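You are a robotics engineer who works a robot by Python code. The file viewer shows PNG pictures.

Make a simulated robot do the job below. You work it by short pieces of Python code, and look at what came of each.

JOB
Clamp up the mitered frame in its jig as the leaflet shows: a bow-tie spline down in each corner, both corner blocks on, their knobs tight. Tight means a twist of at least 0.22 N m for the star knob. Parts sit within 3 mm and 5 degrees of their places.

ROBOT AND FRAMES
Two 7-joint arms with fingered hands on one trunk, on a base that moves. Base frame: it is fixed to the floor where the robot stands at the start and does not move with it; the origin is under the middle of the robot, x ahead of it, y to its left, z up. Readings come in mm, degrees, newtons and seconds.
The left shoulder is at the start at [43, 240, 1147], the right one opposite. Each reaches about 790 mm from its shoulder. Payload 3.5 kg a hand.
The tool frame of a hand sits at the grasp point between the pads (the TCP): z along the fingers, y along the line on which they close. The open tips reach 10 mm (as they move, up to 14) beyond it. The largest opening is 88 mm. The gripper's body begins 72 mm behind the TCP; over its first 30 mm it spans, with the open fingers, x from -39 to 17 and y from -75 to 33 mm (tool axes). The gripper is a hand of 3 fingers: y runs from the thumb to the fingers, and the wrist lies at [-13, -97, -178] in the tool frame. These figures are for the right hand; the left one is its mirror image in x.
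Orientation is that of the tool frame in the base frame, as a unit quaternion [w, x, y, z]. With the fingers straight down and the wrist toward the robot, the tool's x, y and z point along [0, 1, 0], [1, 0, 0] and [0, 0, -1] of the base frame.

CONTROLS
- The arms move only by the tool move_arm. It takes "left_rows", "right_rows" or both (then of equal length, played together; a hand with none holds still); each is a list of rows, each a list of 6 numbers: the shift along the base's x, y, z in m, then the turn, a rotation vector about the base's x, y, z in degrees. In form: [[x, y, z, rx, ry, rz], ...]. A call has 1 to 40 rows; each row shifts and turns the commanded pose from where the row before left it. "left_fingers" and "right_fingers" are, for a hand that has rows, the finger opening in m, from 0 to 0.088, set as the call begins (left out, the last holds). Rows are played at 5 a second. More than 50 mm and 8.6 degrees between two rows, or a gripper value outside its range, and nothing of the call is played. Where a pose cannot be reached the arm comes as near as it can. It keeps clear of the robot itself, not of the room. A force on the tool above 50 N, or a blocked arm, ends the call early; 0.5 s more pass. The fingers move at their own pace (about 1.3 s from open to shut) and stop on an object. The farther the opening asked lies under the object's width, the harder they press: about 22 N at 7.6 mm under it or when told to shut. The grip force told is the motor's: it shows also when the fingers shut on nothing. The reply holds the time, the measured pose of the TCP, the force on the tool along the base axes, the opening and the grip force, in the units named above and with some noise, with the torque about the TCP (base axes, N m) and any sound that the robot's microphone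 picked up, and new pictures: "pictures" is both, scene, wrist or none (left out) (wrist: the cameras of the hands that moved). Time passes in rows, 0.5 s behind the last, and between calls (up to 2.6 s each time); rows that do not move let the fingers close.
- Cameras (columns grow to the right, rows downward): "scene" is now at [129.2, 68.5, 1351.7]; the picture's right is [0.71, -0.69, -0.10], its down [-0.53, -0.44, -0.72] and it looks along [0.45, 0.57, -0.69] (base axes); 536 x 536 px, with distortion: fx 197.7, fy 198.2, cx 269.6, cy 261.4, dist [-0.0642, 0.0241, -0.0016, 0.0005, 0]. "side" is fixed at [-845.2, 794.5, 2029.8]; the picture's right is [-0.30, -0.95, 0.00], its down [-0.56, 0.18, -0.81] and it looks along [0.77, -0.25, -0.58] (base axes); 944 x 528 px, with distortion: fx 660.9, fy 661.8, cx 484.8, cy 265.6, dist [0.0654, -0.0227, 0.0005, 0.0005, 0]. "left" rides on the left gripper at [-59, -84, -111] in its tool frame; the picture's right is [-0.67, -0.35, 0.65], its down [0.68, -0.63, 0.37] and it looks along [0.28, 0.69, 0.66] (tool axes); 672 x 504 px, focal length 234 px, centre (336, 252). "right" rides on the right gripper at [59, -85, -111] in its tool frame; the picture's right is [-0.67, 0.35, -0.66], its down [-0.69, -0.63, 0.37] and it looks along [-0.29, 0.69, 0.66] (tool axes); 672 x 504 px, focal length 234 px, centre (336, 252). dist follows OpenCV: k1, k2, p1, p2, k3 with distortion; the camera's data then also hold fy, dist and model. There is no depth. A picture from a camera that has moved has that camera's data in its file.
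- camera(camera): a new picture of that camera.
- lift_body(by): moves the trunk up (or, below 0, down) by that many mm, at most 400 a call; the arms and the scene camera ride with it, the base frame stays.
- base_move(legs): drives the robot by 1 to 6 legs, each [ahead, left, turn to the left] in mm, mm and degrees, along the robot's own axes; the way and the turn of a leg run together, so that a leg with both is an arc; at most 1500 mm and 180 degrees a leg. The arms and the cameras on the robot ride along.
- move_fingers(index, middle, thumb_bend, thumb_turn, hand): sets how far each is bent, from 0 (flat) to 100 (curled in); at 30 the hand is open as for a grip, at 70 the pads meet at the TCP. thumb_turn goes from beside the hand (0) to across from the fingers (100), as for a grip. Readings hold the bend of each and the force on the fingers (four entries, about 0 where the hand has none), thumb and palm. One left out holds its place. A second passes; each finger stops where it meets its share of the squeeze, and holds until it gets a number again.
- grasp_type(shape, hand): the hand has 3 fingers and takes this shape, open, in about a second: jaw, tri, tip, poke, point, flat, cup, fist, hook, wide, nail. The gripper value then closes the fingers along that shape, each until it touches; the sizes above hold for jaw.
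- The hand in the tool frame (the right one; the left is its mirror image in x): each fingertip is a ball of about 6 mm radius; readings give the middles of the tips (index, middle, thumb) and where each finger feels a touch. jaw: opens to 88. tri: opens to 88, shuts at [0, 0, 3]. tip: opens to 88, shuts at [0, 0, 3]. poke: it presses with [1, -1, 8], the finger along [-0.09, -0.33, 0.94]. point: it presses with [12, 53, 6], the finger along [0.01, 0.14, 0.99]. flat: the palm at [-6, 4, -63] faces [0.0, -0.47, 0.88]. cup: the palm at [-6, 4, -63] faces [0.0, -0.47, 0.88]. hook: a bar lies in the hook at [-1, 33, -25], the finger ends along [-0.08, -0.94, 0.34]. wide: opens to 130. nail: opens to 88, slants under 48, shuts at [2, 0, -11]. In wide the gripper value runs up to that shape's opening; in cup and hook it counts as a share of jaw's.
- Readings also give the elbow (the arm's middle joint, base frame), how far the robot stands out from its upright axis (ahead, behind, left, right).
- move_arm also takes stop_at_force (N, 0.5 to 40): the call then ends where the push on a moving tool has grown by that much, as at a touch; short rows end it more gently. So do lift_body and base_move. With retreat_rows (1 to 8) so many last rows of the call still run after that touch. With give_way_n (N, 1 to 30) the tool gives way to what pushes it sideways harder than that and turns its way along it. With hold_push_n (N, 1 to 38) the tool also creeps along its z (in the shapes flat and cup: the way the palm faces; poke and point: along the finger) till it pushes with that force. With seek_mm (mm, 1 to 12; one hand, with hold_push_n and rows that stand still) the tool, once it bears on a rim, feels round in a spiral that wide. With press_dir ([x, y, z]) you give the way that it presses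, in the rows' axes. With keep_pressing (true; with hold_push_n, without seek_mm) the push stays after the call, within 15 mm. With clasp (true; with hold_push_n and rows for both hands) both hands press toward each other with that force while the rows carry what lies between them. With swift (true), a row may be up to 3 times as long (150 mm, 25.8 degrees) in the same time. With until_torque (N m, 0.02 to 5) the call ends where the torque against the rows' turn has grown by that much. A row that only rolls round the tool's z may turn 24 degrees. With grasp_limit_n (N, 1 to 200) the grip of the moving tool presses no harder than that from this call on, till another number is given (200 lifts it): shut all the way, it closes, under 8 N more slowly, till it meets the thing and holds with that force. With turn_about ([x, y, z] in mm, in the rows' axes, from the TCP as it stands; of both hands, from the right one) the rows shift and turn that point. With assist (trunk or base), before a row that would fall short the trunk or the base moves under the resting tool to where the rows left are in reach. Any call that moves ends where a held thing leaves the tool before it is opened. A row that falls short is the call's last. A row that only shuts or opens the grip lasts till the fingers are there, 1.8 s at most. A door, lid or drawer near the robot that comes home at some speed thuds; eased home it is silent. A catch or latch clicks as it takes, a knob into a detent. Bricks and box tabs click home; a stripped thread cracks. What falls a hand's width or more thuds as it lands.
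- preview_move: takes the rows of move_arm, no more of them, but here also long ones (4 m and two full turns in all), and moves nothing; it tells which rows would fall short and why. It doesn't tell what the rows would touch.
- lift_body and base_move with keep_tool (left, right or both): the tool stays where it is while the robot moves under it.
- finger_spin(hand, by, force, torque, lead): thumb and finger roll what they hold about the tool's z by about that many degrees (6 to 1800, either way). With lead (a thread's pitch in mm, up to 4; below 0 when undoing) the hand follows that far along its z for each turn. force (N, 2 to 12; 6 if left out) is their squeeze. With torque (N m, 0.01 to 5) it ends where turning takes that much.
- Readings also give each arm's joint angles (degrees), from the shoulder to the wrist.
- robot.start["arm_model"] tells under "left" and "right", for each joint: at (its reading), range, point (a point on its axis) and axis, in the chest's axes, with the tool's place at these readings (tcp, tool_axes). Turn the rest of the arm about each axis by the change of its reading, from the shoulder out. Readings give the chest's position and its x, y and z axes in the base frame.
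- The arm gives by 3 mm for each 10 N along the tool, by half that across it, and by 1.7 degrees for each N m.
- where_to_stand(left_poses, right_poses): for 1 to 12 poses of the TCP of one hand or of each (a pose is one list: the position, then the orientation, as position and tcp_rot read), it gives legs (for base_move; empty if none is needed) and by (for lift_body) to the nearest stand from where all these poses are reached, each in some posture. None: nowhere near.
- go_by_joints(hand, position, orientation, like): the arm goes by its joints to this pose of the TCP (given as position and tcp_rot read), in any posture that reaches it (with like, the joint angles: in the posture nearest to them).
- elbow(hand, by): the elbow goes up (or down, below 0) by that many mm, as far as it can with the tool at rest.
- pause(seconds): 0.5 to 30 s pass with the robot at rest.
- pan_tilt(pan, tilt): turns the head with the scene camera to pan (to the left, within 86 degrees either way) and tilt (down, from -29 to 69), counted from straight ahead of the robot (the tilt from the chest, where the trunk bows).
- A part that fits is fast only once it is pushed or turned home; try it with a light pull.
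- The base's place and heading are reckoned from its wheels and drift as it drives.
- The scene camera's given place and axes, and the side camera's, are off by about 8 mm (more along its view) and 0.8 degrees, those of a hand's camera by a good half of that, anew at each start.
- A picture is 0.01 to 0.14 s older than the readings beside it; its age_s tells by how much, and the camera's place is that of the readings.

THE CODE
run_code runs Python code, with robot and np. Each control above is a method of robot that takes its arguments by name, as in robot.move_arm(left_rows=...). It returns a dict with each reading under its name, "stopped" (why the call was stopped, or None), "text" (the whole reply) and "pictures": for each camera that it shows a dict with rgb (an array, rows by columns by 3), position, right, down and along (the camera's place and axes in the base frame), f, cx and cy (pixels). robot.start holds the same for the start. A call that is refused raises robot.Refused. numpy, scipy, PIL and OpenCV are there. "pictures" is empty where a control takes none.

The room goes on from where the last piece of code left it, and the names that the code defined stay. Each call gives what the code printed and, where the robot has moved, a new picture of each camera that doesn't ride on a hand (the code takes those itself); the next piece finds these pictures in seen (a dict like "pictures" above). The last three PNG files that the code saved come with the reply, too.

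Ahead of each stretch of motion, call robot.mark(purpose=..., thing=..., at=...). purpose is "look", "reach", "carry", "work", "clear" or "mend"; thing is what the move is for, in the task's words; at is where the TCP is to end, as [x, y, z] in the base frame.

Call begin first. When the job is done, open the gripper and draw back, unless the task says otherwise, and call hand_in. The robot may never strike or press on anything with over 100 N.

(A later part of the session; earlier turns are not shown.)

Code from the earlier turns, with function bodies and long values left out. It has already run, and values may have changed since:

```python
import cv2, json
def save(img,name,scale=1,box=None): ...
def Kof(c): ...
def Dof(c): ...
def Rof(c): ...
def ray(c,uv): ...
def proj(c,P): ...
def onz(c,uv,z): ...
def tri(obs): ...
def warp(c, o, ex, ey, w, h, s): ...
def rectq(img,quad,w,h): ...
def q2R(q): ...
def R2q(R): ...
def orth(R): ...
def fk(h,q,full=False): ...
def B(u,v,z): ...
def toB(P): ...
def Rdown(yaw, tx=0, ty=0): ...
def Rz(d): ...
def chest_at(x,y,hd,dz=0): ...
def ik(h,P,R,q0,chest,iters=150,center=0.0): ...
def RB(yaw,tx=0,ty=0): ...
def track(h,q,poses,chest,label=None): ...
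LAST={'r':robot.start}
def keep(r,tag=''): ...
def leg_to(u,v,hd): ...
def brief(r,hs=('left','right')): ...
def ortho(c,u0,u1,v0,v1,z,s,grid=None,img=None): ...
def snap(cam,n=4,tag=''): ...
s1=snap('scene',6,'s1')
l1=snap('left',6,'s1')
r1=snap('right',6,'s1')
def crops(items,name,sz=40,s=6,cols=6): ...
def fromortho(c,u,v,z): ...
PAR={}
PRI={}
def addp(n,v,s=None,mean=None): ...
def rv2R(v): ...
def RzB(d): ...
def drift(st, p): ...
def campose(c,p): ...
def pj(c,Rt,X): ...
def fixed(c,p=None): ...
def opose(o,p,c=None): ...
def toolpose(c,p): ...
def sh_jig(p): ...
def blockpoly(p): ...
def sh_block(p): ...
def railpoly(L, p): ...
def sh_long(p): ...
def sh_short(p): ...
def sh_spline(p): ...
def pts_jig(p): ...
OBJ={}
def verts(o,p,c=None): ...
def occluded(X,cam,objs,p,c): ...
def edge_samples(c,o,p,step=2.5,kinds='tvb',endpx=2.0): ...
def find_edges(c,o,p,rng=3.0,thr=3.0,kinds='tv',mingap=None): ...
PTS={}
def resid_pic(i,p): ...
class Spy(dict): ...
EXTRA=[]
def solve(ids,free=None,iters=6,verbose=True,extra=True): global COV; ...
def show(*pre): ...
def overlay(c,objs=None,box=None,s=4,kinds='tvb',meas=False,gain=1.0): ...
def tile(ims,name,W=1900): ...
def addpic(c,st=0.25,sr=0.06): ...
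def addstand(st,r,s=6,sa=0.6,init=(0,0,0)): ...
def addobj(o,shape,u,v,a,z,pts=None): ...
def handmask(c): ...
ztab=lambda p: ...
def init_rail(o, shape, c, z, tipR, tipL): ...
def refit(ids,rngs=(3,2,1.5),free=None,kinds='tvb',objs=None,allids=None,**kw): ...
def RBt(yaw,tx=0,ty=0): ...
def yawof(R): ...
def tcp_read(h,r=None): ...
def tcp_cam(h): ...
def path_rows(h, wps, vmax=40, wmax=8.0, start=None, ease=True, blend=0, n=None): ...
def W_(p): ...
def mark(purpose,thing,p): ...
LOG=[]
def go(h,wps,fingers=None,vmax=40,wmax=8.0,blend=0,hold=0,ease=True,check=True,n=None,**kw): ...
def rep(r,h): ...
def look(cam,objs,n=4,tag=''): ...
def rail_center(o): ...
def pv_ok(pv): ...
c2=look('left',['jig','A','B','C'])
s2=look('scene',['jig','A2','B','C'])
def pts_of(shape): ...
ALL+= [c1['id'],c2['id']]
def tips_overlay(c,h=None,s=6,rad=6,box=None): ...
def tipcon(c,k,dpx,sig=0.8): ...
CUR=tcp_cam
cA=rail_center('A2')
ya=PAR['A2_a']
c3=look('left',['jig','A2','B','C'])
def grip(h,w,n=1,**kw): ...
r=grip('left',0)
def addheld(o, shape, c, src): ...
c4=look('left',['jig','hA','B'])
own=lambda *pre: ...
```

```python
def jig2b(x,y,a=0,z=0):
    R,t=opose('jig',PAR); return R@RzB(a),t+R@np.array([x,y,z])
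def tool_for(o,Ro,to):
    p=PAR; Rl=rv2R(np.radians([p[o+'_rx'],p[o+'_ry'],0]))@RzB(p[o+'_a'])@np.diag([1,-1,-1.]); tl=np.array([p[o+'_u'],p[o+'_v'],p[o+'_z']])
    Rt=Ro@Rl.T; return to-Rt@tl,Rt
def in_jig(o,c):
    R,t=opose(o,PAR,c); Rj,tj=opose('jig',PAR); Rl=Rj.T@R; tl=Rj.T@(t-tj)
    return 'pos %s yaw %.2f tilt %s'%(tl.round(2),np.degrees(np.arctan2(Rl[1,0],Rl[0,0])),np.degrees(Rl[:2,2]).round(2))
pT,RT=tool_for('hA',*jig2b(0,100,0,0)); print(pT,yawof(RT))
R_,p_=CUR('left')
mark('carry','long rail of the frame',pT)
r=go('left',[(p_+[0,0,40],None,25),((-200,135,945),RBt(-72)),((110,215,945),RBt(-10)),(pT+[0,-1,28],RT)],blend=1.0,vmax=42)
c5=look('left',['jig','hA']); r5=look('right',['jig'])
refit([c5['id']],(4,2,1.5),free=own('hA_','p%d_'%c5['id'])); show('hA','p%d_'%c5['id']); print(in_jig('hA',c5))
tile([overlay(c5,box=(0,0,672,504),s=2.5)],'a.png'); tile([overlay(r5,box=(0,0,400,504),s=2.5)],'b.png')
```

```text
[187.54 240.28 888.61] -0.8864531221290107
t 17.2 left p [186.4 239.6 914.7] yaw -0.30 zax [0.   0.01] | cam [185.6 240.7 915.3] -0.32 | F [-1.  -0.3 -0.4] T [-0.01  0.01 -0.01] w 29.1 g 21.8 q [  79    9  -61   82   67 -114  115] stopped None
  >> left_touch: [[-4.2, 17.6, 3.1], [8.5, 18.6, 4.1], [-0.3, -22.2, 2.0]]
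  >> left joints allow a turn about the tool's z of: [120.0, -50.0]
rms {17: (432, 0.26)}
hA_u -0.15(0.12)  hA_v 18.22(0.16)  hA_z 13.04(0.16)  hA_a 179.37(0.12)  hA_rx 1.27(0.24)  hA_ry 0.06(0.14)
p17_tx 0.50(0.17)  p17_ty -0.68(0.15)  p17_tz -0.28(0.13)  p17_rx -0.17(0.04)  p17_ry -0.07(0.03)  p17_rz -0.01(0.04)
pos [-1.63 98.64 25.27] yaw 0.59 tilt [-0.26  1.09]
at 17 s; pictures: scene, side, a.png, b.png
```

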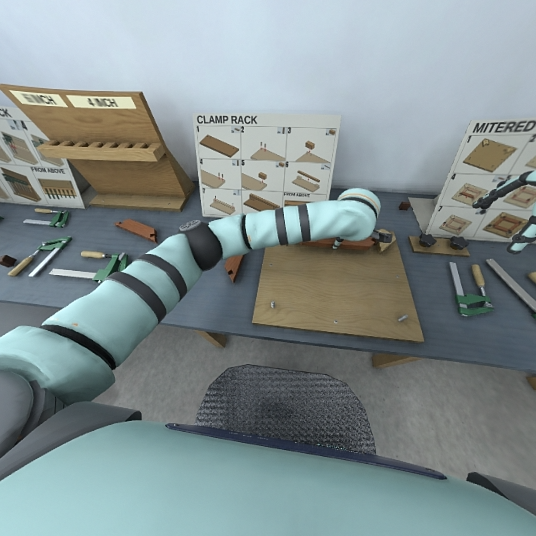

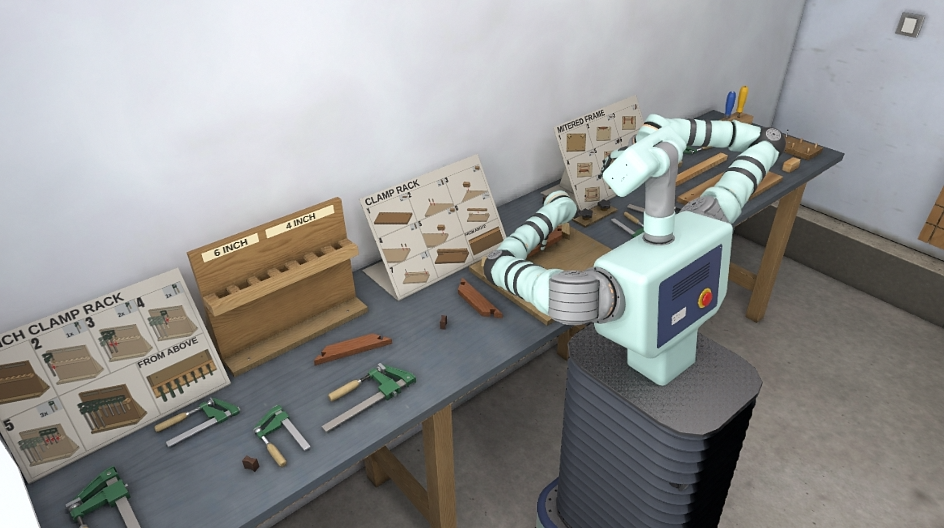

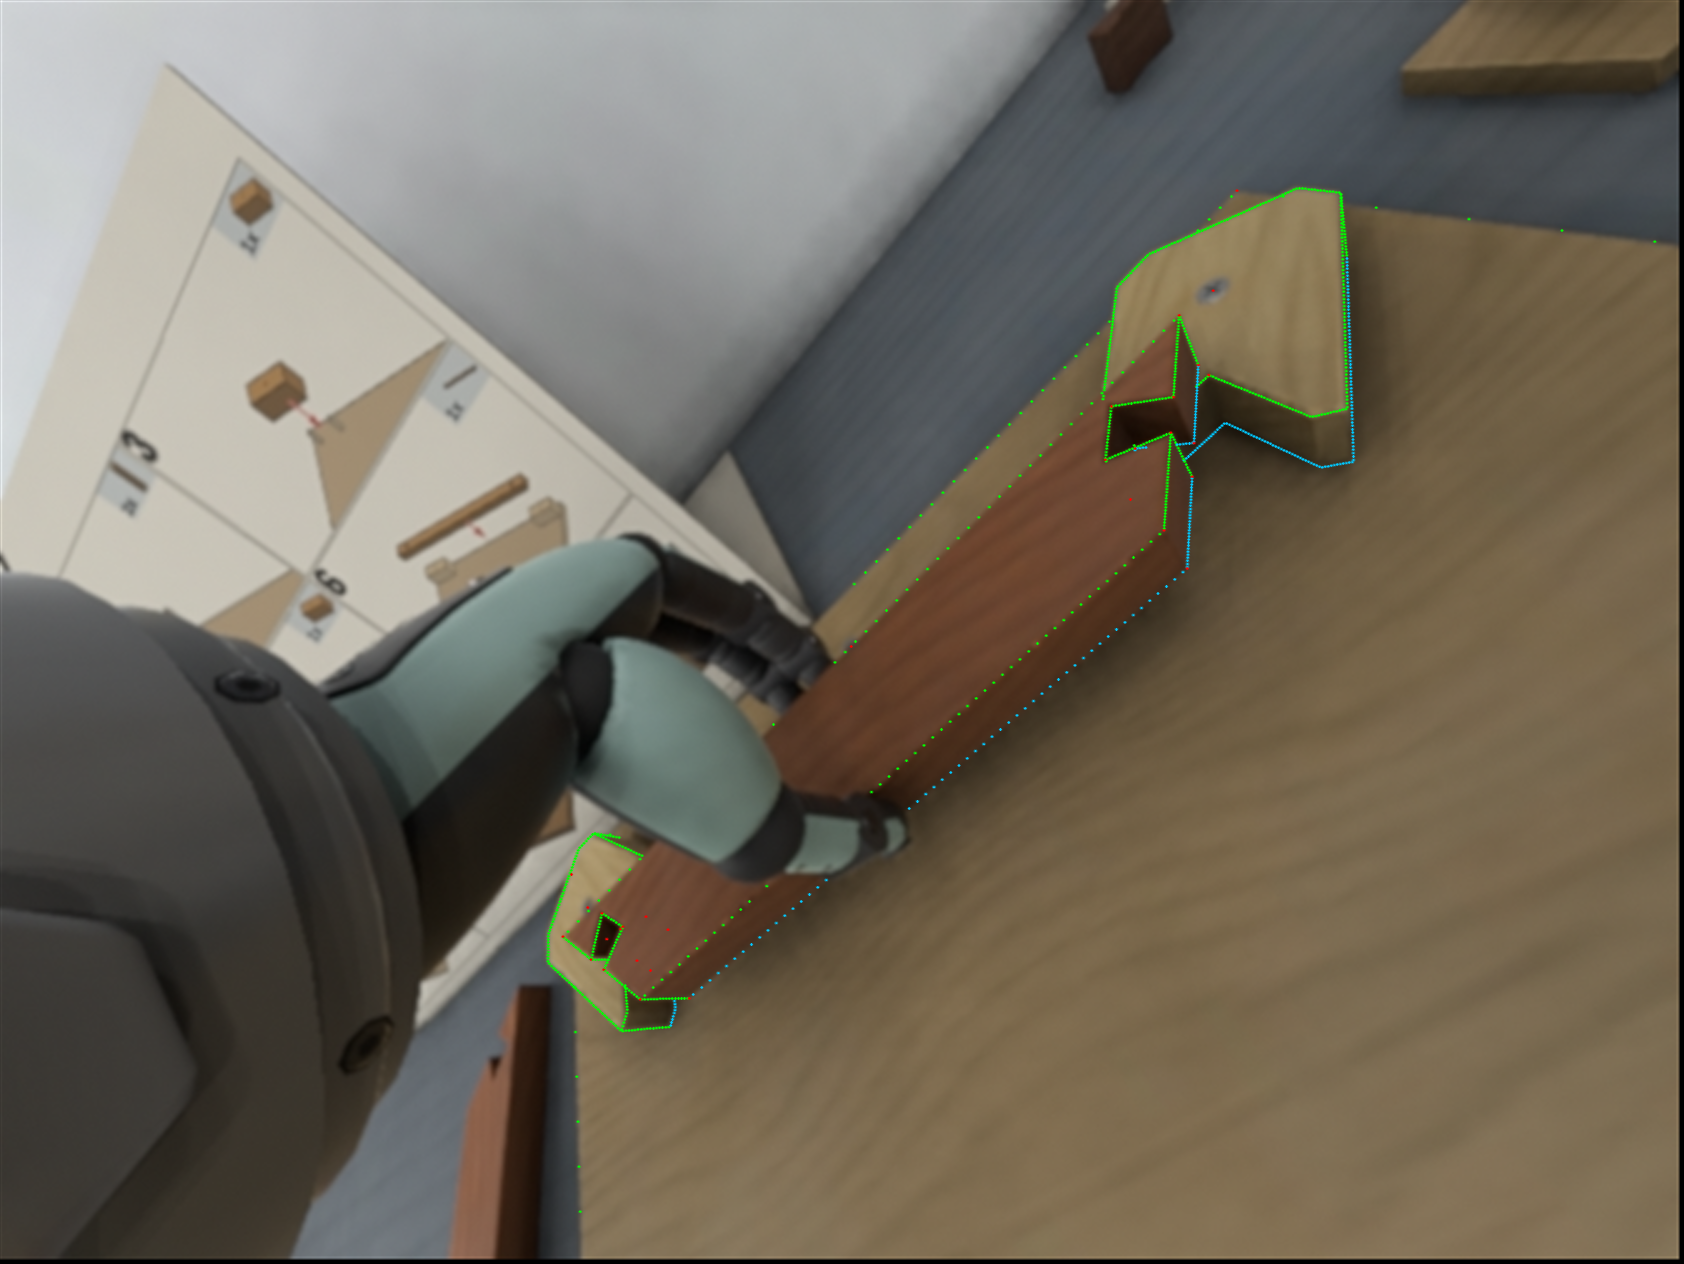

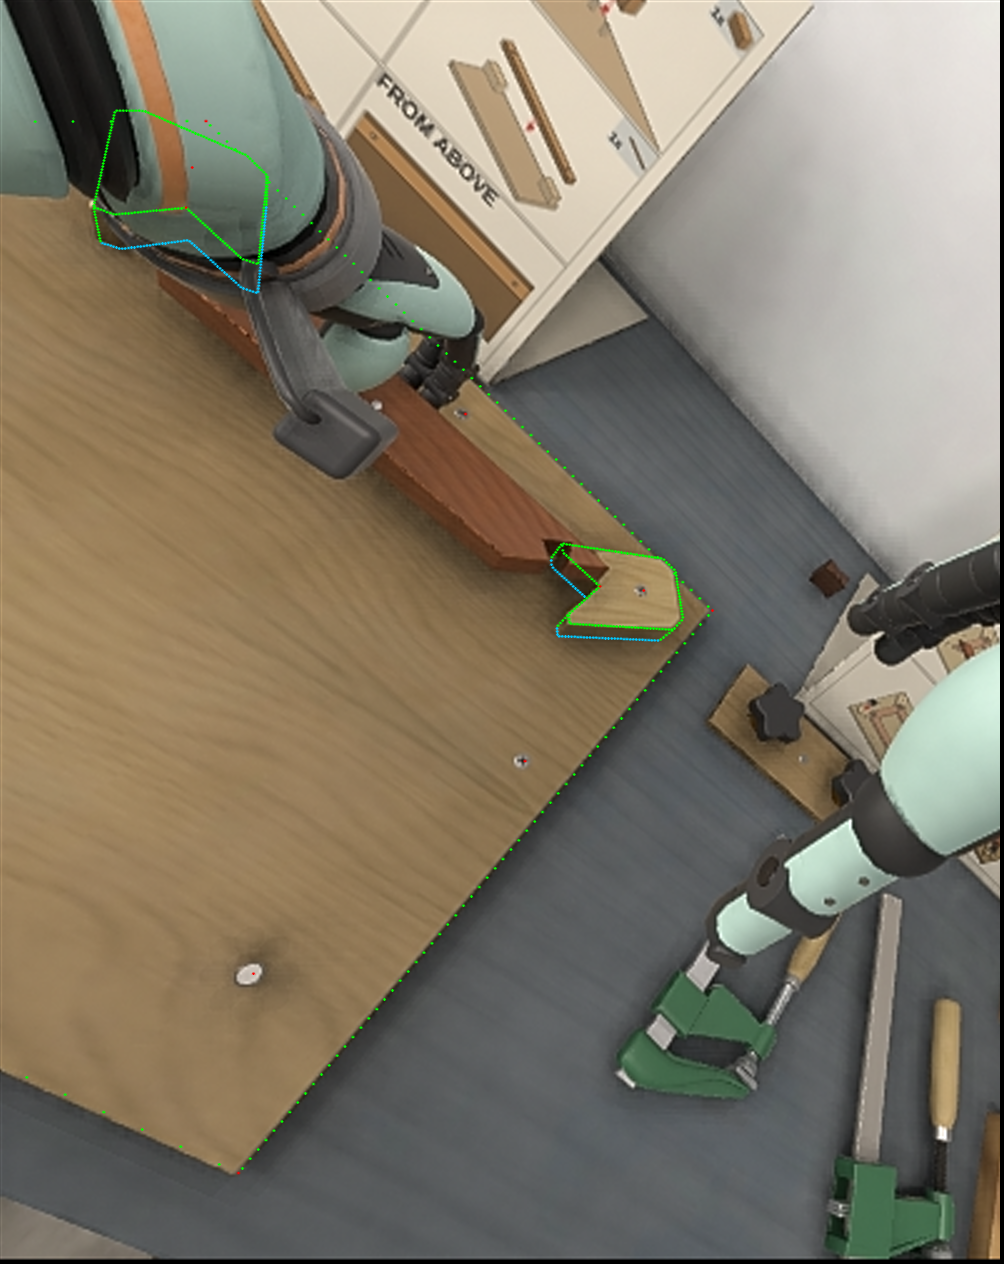

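```python
def find_screws(c,names=('sB','sF','sL','sR','bL','bR'),rad=4.0):
    Rt=campose(c,PAR); R,t=opose('jig',PAR); L=pts_jig(PAR); out={}; img=np.asarray(c['rgb'],np.float32)
    for k in names:
        X=R@np.array(L[k])+t; w=pj(c,Rt,X); h,wd=img.shape[:2]
        if (X-Rt[1])@Rt[0][:,2]<20 or not(8<w[0]<wd-8 and 8<w[1]<h-8): continue
        ring=X+np.array([[np.cos(a),np.sin(a),0] for a in np.linspace(0,6.28,9)])*7+[0,0,0.3]
        if occluded(ring,Rt[1],c['objs'],PAR,c).any(): continue
        wr=pj(c,Rt,ring); 
        if wr.min()<1 or wr[:,0].max()>wd-2 or wr[:,1].max()>h-2: continue
        if c.get('mask') is not None and c['mask'][wr[:,1].astype(int),wr[:,0].astype(int)].any(): continue
        r_=int(np.abs(wr-w).max())+3; x0,y0=max(0,int(w[0])-r_),max(0,int(w[1])-r_); P=img[y0:y0+2*r_+2,x0:x0+2*r_+2]
        sat=(P[...,0]-P[...,2])/(P.mean(2)+1); bg=np.median(sat)
        if bg<0.2: continue
        m=np.zeros(sat.shape,np.uint8); cv2.fillConvexPoly(m,(wr-[x0,y0]).round().astype(np.int32),1); m=cv2.dilate(m,np.ones((3,3),np.uint8))
        d=(bg-sat)/bg*m
        if d.max()<0.4: continue
        d=np.clip(d-0.35*d.max(),0,0.4*d.max()); yy,xx=np.mgrid[:d.shape[0],:d.shape[1]]
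        q=np.array([(d*xx).sum()/d.sum()+x0,(d*yy).sum()/d.sum()+y0])
        if np.linalg.norm(q-w)<3: out[k]=q
    return out
def loosen(c,st=1.0,sr=0.2):
    for k in('tx','ty','tz'): PRI['p%d_%s'%(c['id'],k)]=(0,st)
    for k in('rx','ry','rz'): PRI['p%d_%s'%(c['id'],k)]=(0,sr)
loosen(c5); PTS[c5['id']]={'jig':find_screws(c5)}; print(PTS[c5['id']])
ALL.append(c5['id']); refit([c5['id']],(1.5,1.5),allids=ALL)
show('left','j','a','b','t','z','rL','rS','rW','rT','sl','hA','p%d_'%c5['id']); print(in_jig('hA',c5))
loosen(r5); r5['mask'][:140,:170]=True; r5['mask'][:230,:250]=True; PTS[r5['id']]={'jig':find_screws(r5)}
refit([r5['id']],(2,1.5),free=own('p%d_'%r5['id'])); show('p%d_'%r5['id'])
print(r5['position'],r1['position'],r5['right'],r1['right'],LAST['r']['robot x, y, heading'],LAST['r']['chest position'],LAST['r']['chest axes'])
tile([overlay(c5,box=(425,60,560,200),s=8,kinds='t'),overlay(c5,box=(205,320,290,420),s=8,kinds='t')],'a.png')
tile([overlay(c5,['B'],box=(425,60,560,200),s=8,gain=1.3),overlay(r1,['B'],box=(25,35,120,125),s=8)],'b.png')
```

```text
{'jig': {'bR': array([484.92, 116.12])}}
rms {0: (331, 0.13), 1: (112, 0.14), 2: (478, 0.15), 8: (304, 0.12), 9: (445, 0.17), 10: (295, 0.14), 11: (633, 0.13), 12: (622, 0.17), 15: (488, 0.18), 17: (434, 0.21)}
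rms {0: (331, 0.13), 1: (112, 0.16), 2: (478, 0.15), 8: (304, 0.12), 9: (445, 0.18), 10: (295, 0.13), 11: (633, 0.13), 12: (622, 0.17), 15: (488, 0.18), 17: (433, 0.21)}
left_tx 4.26(0.33)  left_ty -2.09(0.32)  left_tz -10.00(0.56)  left_rx 0.32(0.05)  left_ry 0.18(0.04)  left_rz -0.25(0.05)
jW 389.95(0.29)  jD 329.84(0.28)  jT 15.92(0.16)  jI 24.66(0.21)  jig_u 187.60(0.37)  jig_v 159.48(0.56)  jig_a -0.26(0.07)
aX 130.27(0.16)  aY 100.42(0.20)
bH 19.75(0.13)  bW 52.00(0.16)  bN 20.47(0.27)  bL 53.75(0.24)  bC 8.09(0.30)  bS 28.14(0.28)
tX 150.38(0.42)  tY 120.09(0.43)  tH 27.99(0.97)
zj 876.48(0.51)
rL 260.02(0.37)
rS 200.07(0.35)
rW 40.13(0.09)
rT 16.70(0.14)
slP 28.25(0.11)  slA 9.50(0.25)  slB 15.23(0.30)  slD 13.19(0.11)
hA_u -0.24(0.30)  hA_v 18.07(0.41)  hA_z 12.96(0.52)  hA_a 179.33(0.14)  hA_rx 1.27(0.27)  hA_ry 0.07(0.15)
p17_tx 0.52(0.59)  p17_ty -0.67(0.60)  p17_tz -0.37(0.41)  p17_rx -0.12(0.12)  p17_ry -0.06(0.07)  p17_rz -0.01(0.08)
pos [-1.38 98.41 25.27] yaw 0.61 tilt [-0.24  1.04]
rms {18: (133, 0.1)}
p18_tx 0.22(0.76)  p18_ty 0.20(0.72)  p18_tz 0.48(0.46)  p18_rx 0.12(0.11)  p18_ry -0.06(0.13)  p18_rz -0.13(0.06)
[ 570.9  -65.5 1215.2] [ 570.7  -65.1 1215.5] [ 0.59 -0.48  0.65] [ 0.59 -0.48  0.66] [167.4, 40.6, 23.6] [184.9, 46.0, 1147.9] [[0.9082, 0.3935, -0.1428], [-0.3974, 0.9177, 0.0014], [0.1316, 0.0555, 0.9897]]
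at 17 s; pictures: a.png, b.png
```

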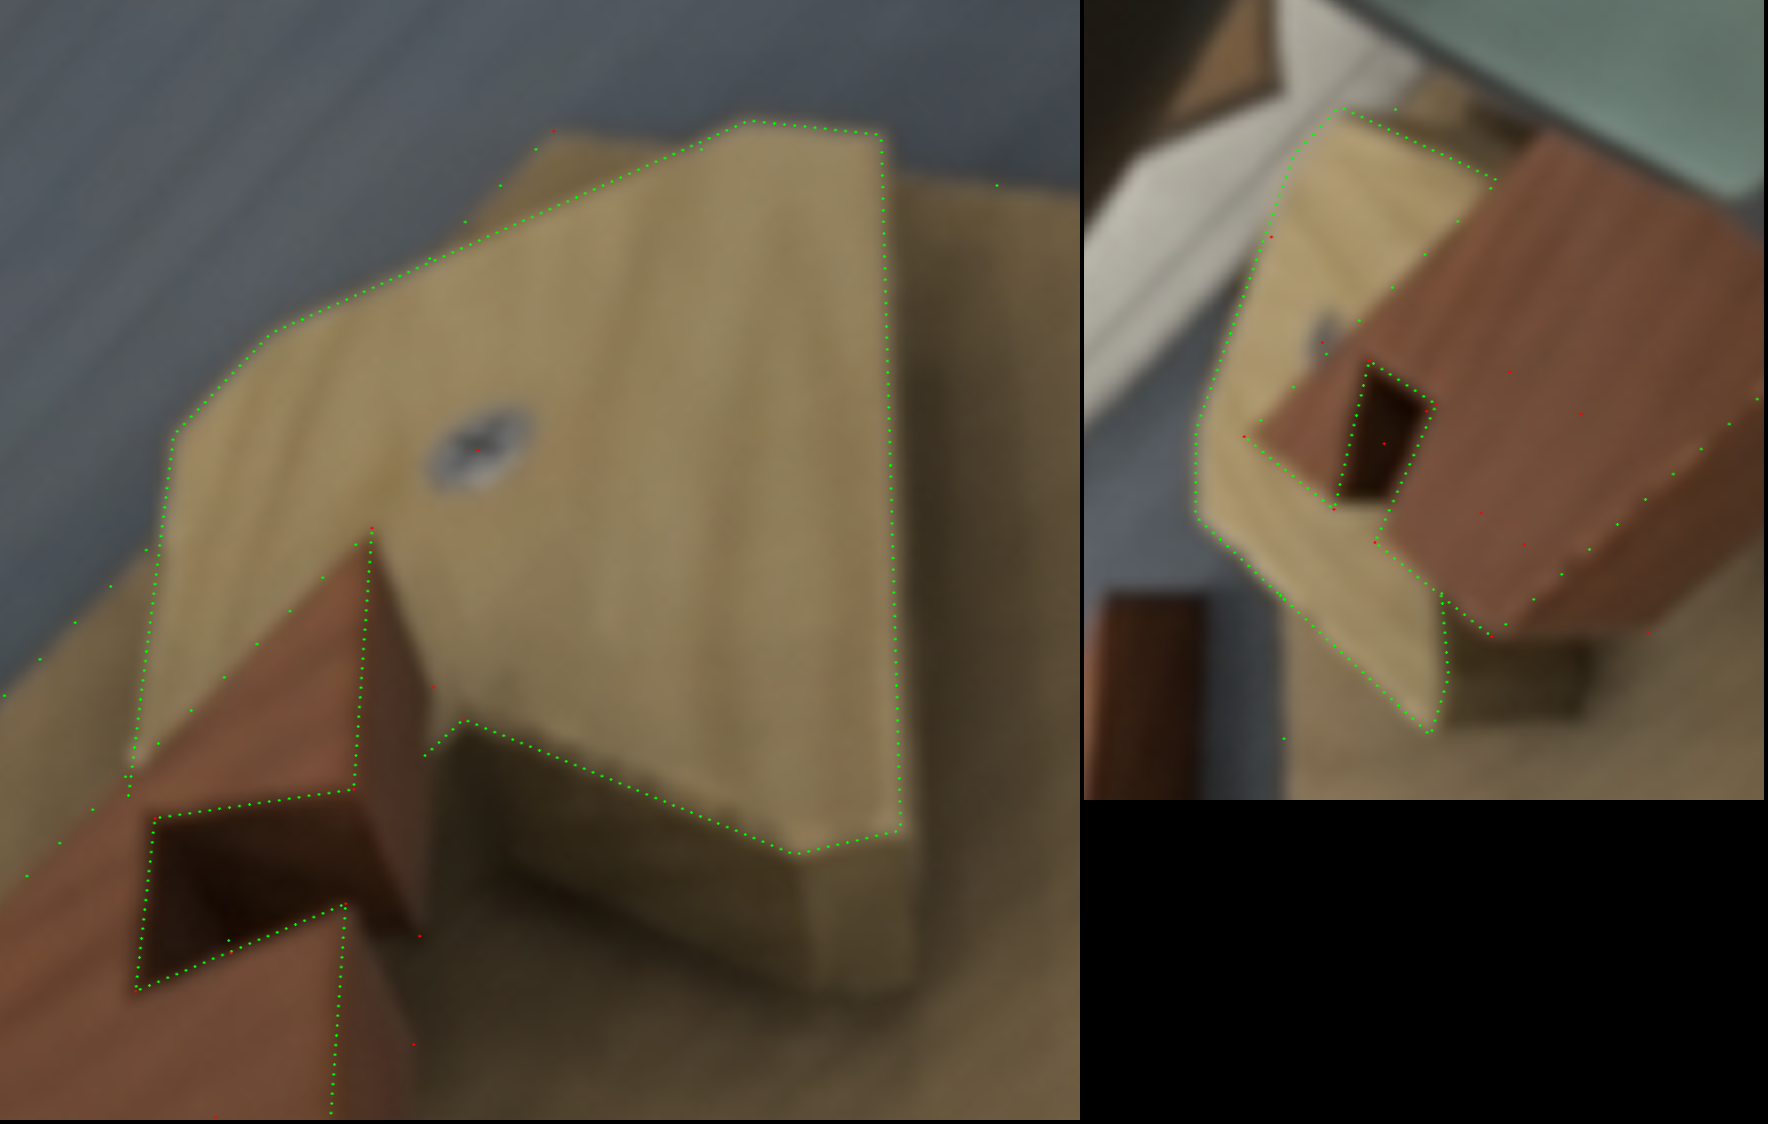

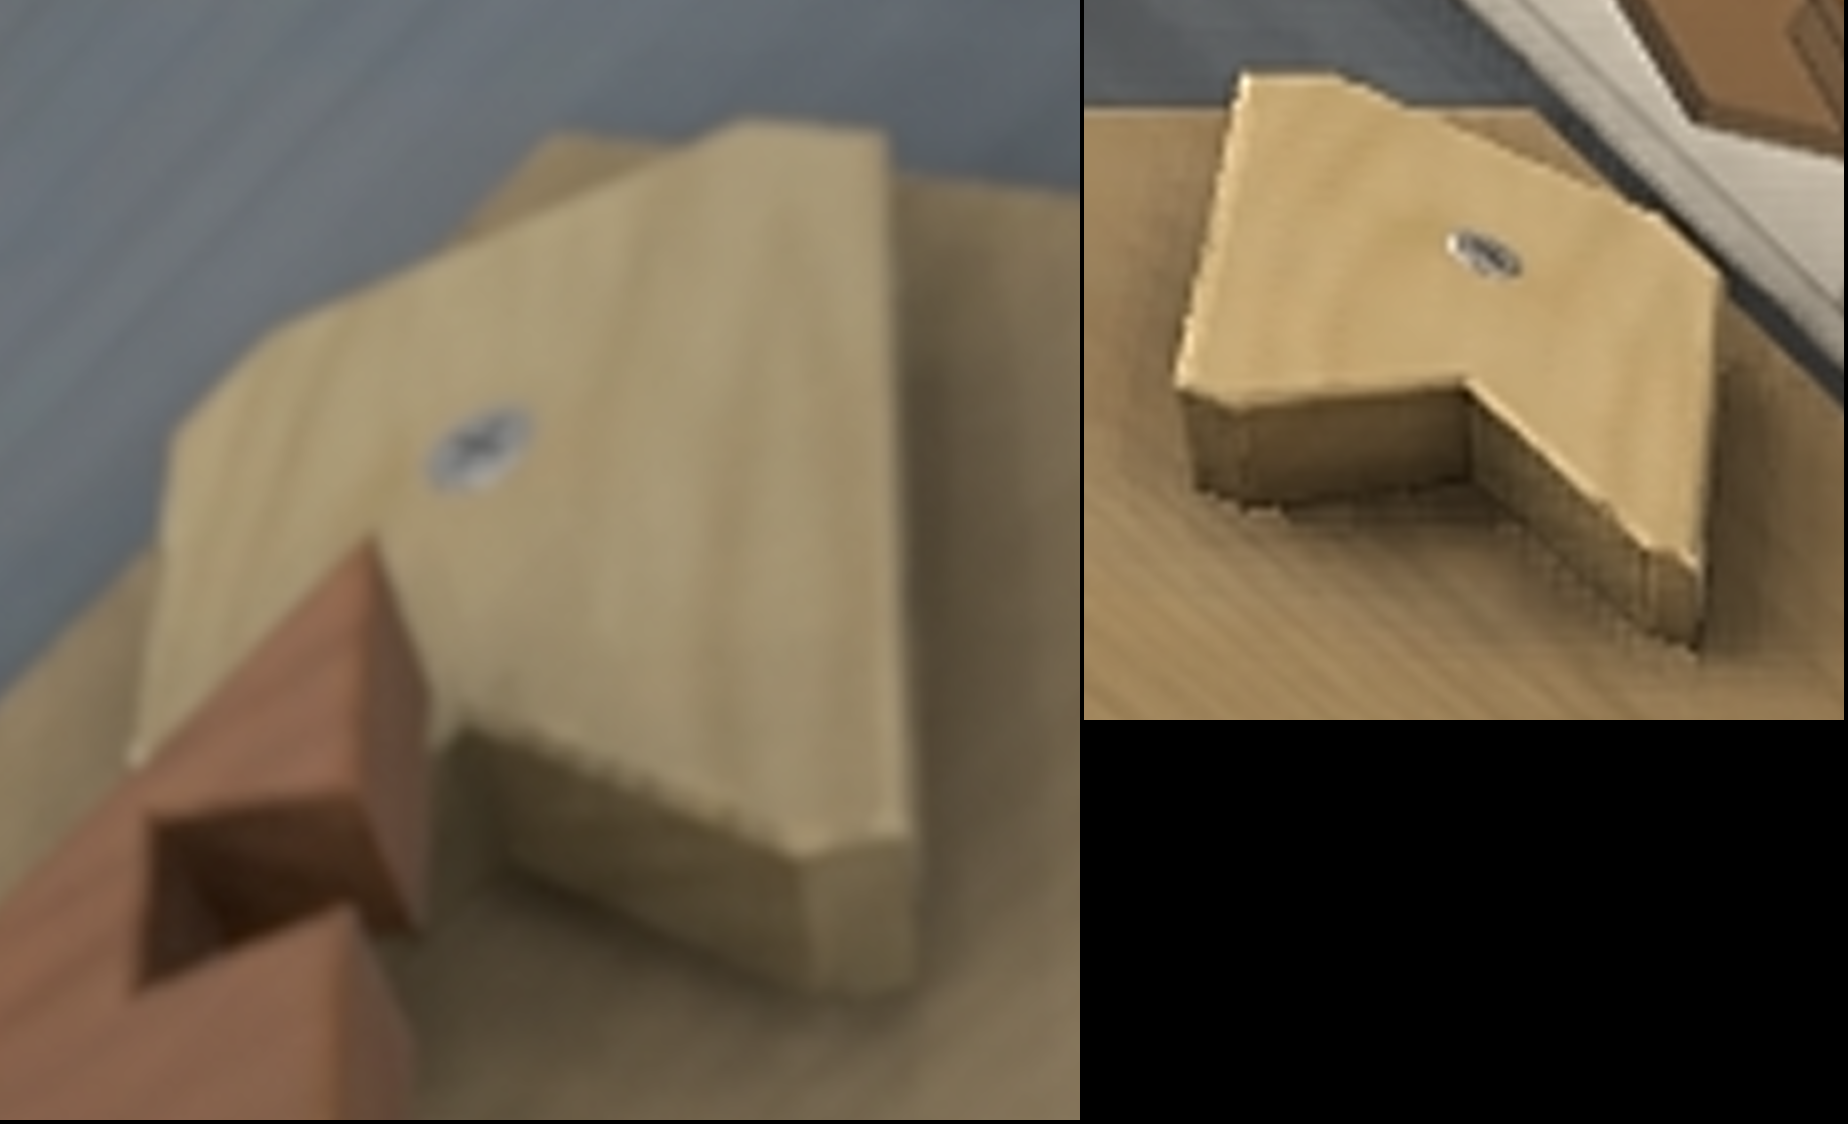

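```python
def delta_to(o,c,Ro,to,tilt=True):
    # tool goal that puts held thing o at (Ro,to), from picture c taken at the present pose
    R,t=opose(o,PAR,c); Rt,tt=toolpose(c,PAR); dR=Ro@R.T
    if not tilt: dR=RzB(np.degrees(np.arctan2(dR[1,0]-dR[0,1],dR[0,0]+dR[1,1])))
    g=to+dR@(tt-t); R0_,p0=CUR(c['cam'])
    return p0+(g-tt),dR@R0_
def measure(h,objs,held,rngs=(2.5,1.5),fit=None,st=0.7,sr=0.15,extra_free=()):
    c=look(h,objs); loosen(c,st,sr)
    if fit: c['fit']=fit
    if held:
        for k in('u','v','z'): PRI[held+'_'+k]=(PAR[held+'_'+k],1.5)
        for k in('a','rx','ry'): PRI[held+'_'+k]=(PAR[held+'_'+k],2.0)
    fr=own(*(((held+'_',) if held else ())+('p%d_'%c['id'],)+tuple(extra_free)))
    refit([c['id']],rngs[:1],free=fr,extra=False)
    if 'jig' in objs: PTS[c['id']]={'jig':find_screws(c)}
    refit([c['id']],rngs[1:]+(1.5,),free=fr,extra=False)
    show(*(((held+'_',) if held else ())+('p%d_'%c['id'],)))
    if held: print('  in jig:',in_jig(held,c))
    return c
g,Rg=delta_to('hA',c5,*jig2b(0,98.5,0,21.0))
r=go('left',[(g,Rg)],n=2,hold=1)
c6=measure('left',['jig','hA'],'hA')
```

```text
t 18.8 left p [189.2 240.5 911.2] yaw -1.13 zax [-0.    0.02] | cam [186.9 241.1 912.6] -1.23 | F [-0.5 -0.2 -1.3] T [-0.01  0.02  0.  ] w 29.1 g 22.3 q [  79    9  -61   82   66 -112  114] stopped None
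  >> left_touch: [[-4.0, 18.2, 2.8], [8.4, 18.1, 3.1], [0.7, -22.8, 2.3]]
  >> left joints allow a turn about the tool's z of: [130.0, -50.0]
rms {19: (423, 0.25)}
rms {19: (427, 0.23)}
rms {19: (427, 0.23)}
hA_u -0.17(0.12)  hA_v 17.97(0.16)  hA_z 12.90(0.16)  hA_a 179.36(0.12)  hA_rx 1.33(0.24)  hA_ry 0.02(0.13)
p19_tx 0.43(0.32)  p19_ty -0.45(0.26)  p19_tz -1.31(0.25)  p19_rx -0.09(0.09)  p19_ry -0.18(0.05)  p19_rz 0.06(0.06)
  in jig: pos [ 0.12 99.16 21.87] yaw -0.26 tilt [-0.1   0.35]
at 19 s; pictures: scene, side
```

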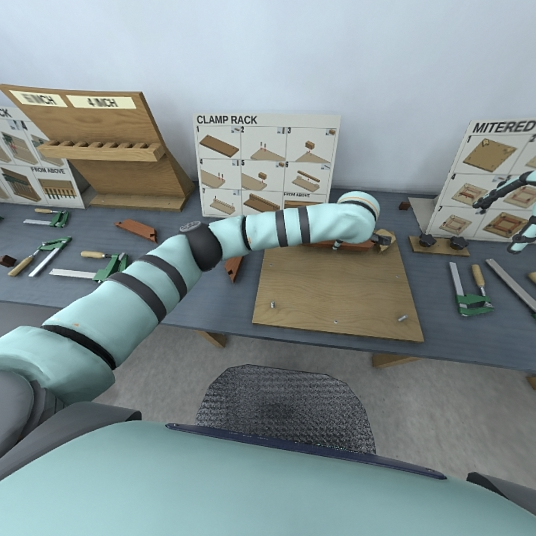

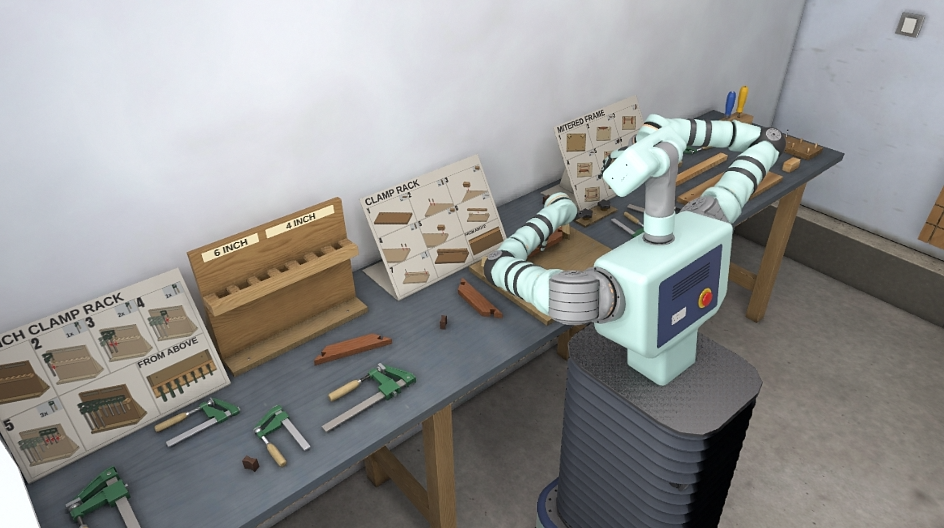

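```python
g,Rg=delta_to('hA',c6,*jig2b(0,99.0,-0.1,-0.5),tilt=False)
r=go('left',[(g,Rg)],vmax=5,stop_at_force=4)
c7=measure('left',['jig','hA'],'hA')
tile([overlay(c7,box=(425,80,560,240),s=6),overlay(c7,box=(195,320,290,420),s=8)],'a.png')
```

```text
t 20.3 left p [188.5 240.9 889.2] yaw -1.13 zax [-0.    0.02] | cam [189.1 241.2 890.7] -1.13 | F [-1.   0.8  2. ] T [-0.07  0.01  0.05] w 29.2 g 21.7 q [  77    8  -63   80   63 -109  113] stopped None
  >> left_touch: [[-4.5, 18.0, 2.3], [8.9, 18.4, 3.7], [-0.1, -21.7, 3.0]]
  >> left joints allow a turn about the tool's z of: [120.0, -50.0]
rms {20: (504, 0.25)}
rms {20: (471, 0.24)}
rms {20: (474, 0.24)}
hA_u -0.03(0.12)  hA_v 18.03(0.19)  hA_z 12.69(0.18)  hA_a 179.22(0.14)  hA_rx 1.41(0.25)  hA_ry 0.19(0.16)
p20_tx -0.78(0.26)  p20_ty 0.04(0.18)  p20_tz -0.64(0.21)  p20_rx -0.09(0.08)  p20_ry -0.05(0.04)  p20_rz 0.09(0.05)
  in jig: pos [ 0.62 99.69  1.  ] yaw 0.00 tilt [0.13 0.53]
at 20 s; pictures: scene, side, a.png
```

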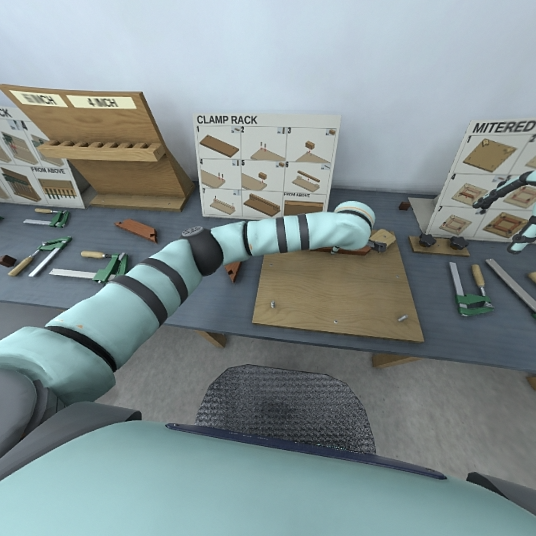

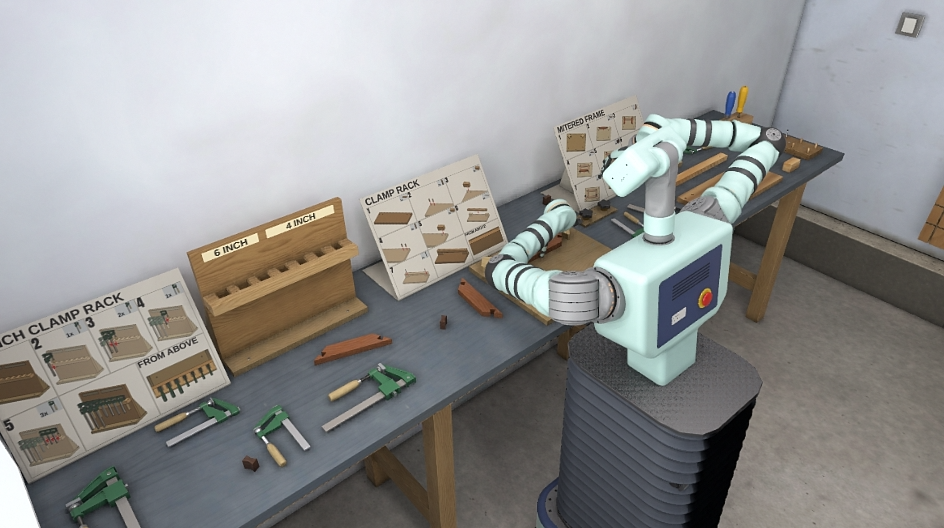

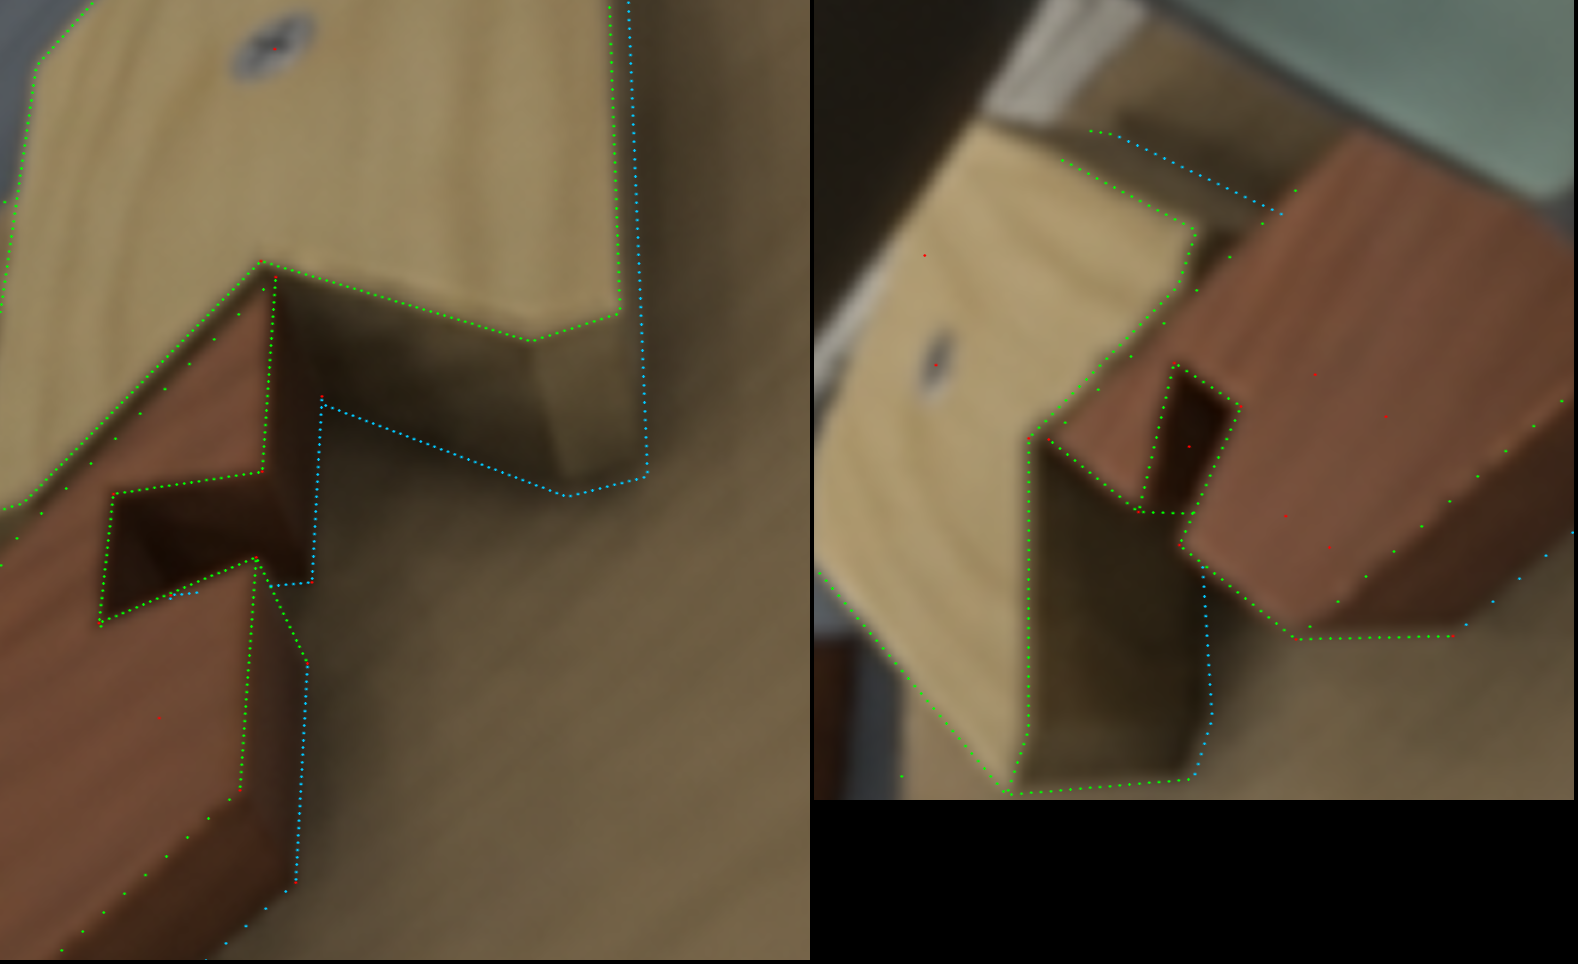

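```python
print('shelf',toB(tri([(fixed(s1),(400/2.5,403/2.5)),(fixed(l1),(566/2,350/2))])[0]))
cC=rail_center('C'); yc=PAR['C_a']-180; print(cC,yc)
R_,p_=CUR('left')
mark('clear','long rail of the frame',p_+[0,0,40])
r=grip('left',60)
mark('reach','short rail of the frame',(cC[0],cC[1],872.5))
r=go('left',[(p_+[0,0,42],None,25),((60,215,955),RBt(-4)),((-380,235,950),RBt(-15)),((cC[0],cC[1],912),RBt(yc))],blend=1.0,vmax=46)
addobj('Ap',sh_long,*jig2b(0.3,99.8)[1][:2],PAR['jig_a'],'zj',pts_of(sh_long))
c8=look('left',['C','B','jig','Ap']); loosen(c8,0.6,0.12); r8=look('right',['jig','Ap']); loosen(r8,0.6,0.12); s8=look('scene',['jig','Ap','B']); loosen(s8,0.6,0.12)
tile([overlay(c8,box=(0,0,672,504),s=2.5)],'a.png'); tile([overlay(r8,box=(0,0,330,300),s=4)],'b.png')
```

```text
shelf [-336.75  379.08 1042.58]
[-449.65  260.88  860.55] -17.717001927310747
t 21.7 left p [189.9 240.5 890.4] yaw -1.13 zax [-0.    0.02] | cam [188.6 240.5 889. ] -1.22 | F [-0.4  0.7 -0.1] T [-0.03 -0.01 -0.01] w 62.8 g 0.1 q [  77    8  -63   80   63 -109  113] stopped None
  >> left_mean force: [0.26, 0.3, 0.85]
  >> right_mean force: [0.29, 0.21, 0.13]
  >> left joints allow a turn about the tool's z of: [120.0, -50.0]
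  tips [[-3.7, 36.2, 4.0], [10.1, 36.3, 3.8], [0.0, -36.2, 3.2]] ff [0.0, 0.0, 0.0, 0.1, 0.0, 0.1]
t 26.5 left p [-446.5  262.1  910.6] yaw -17.22 zax [-0.  0.] | cam [-449.   261.9  912.7] -17.28 | F [-0.1 -0.1 -0.8] T [-0.01 -0.01  0.01] w 62.4 g 0.2 q [ 32  71 -10  71 106 -74  -5] stopped None
  >> left joints allow a turn about the tool's z of: [40.0, -130.0]
at 27 s; pictures: scene, side, a.png, b.png
```

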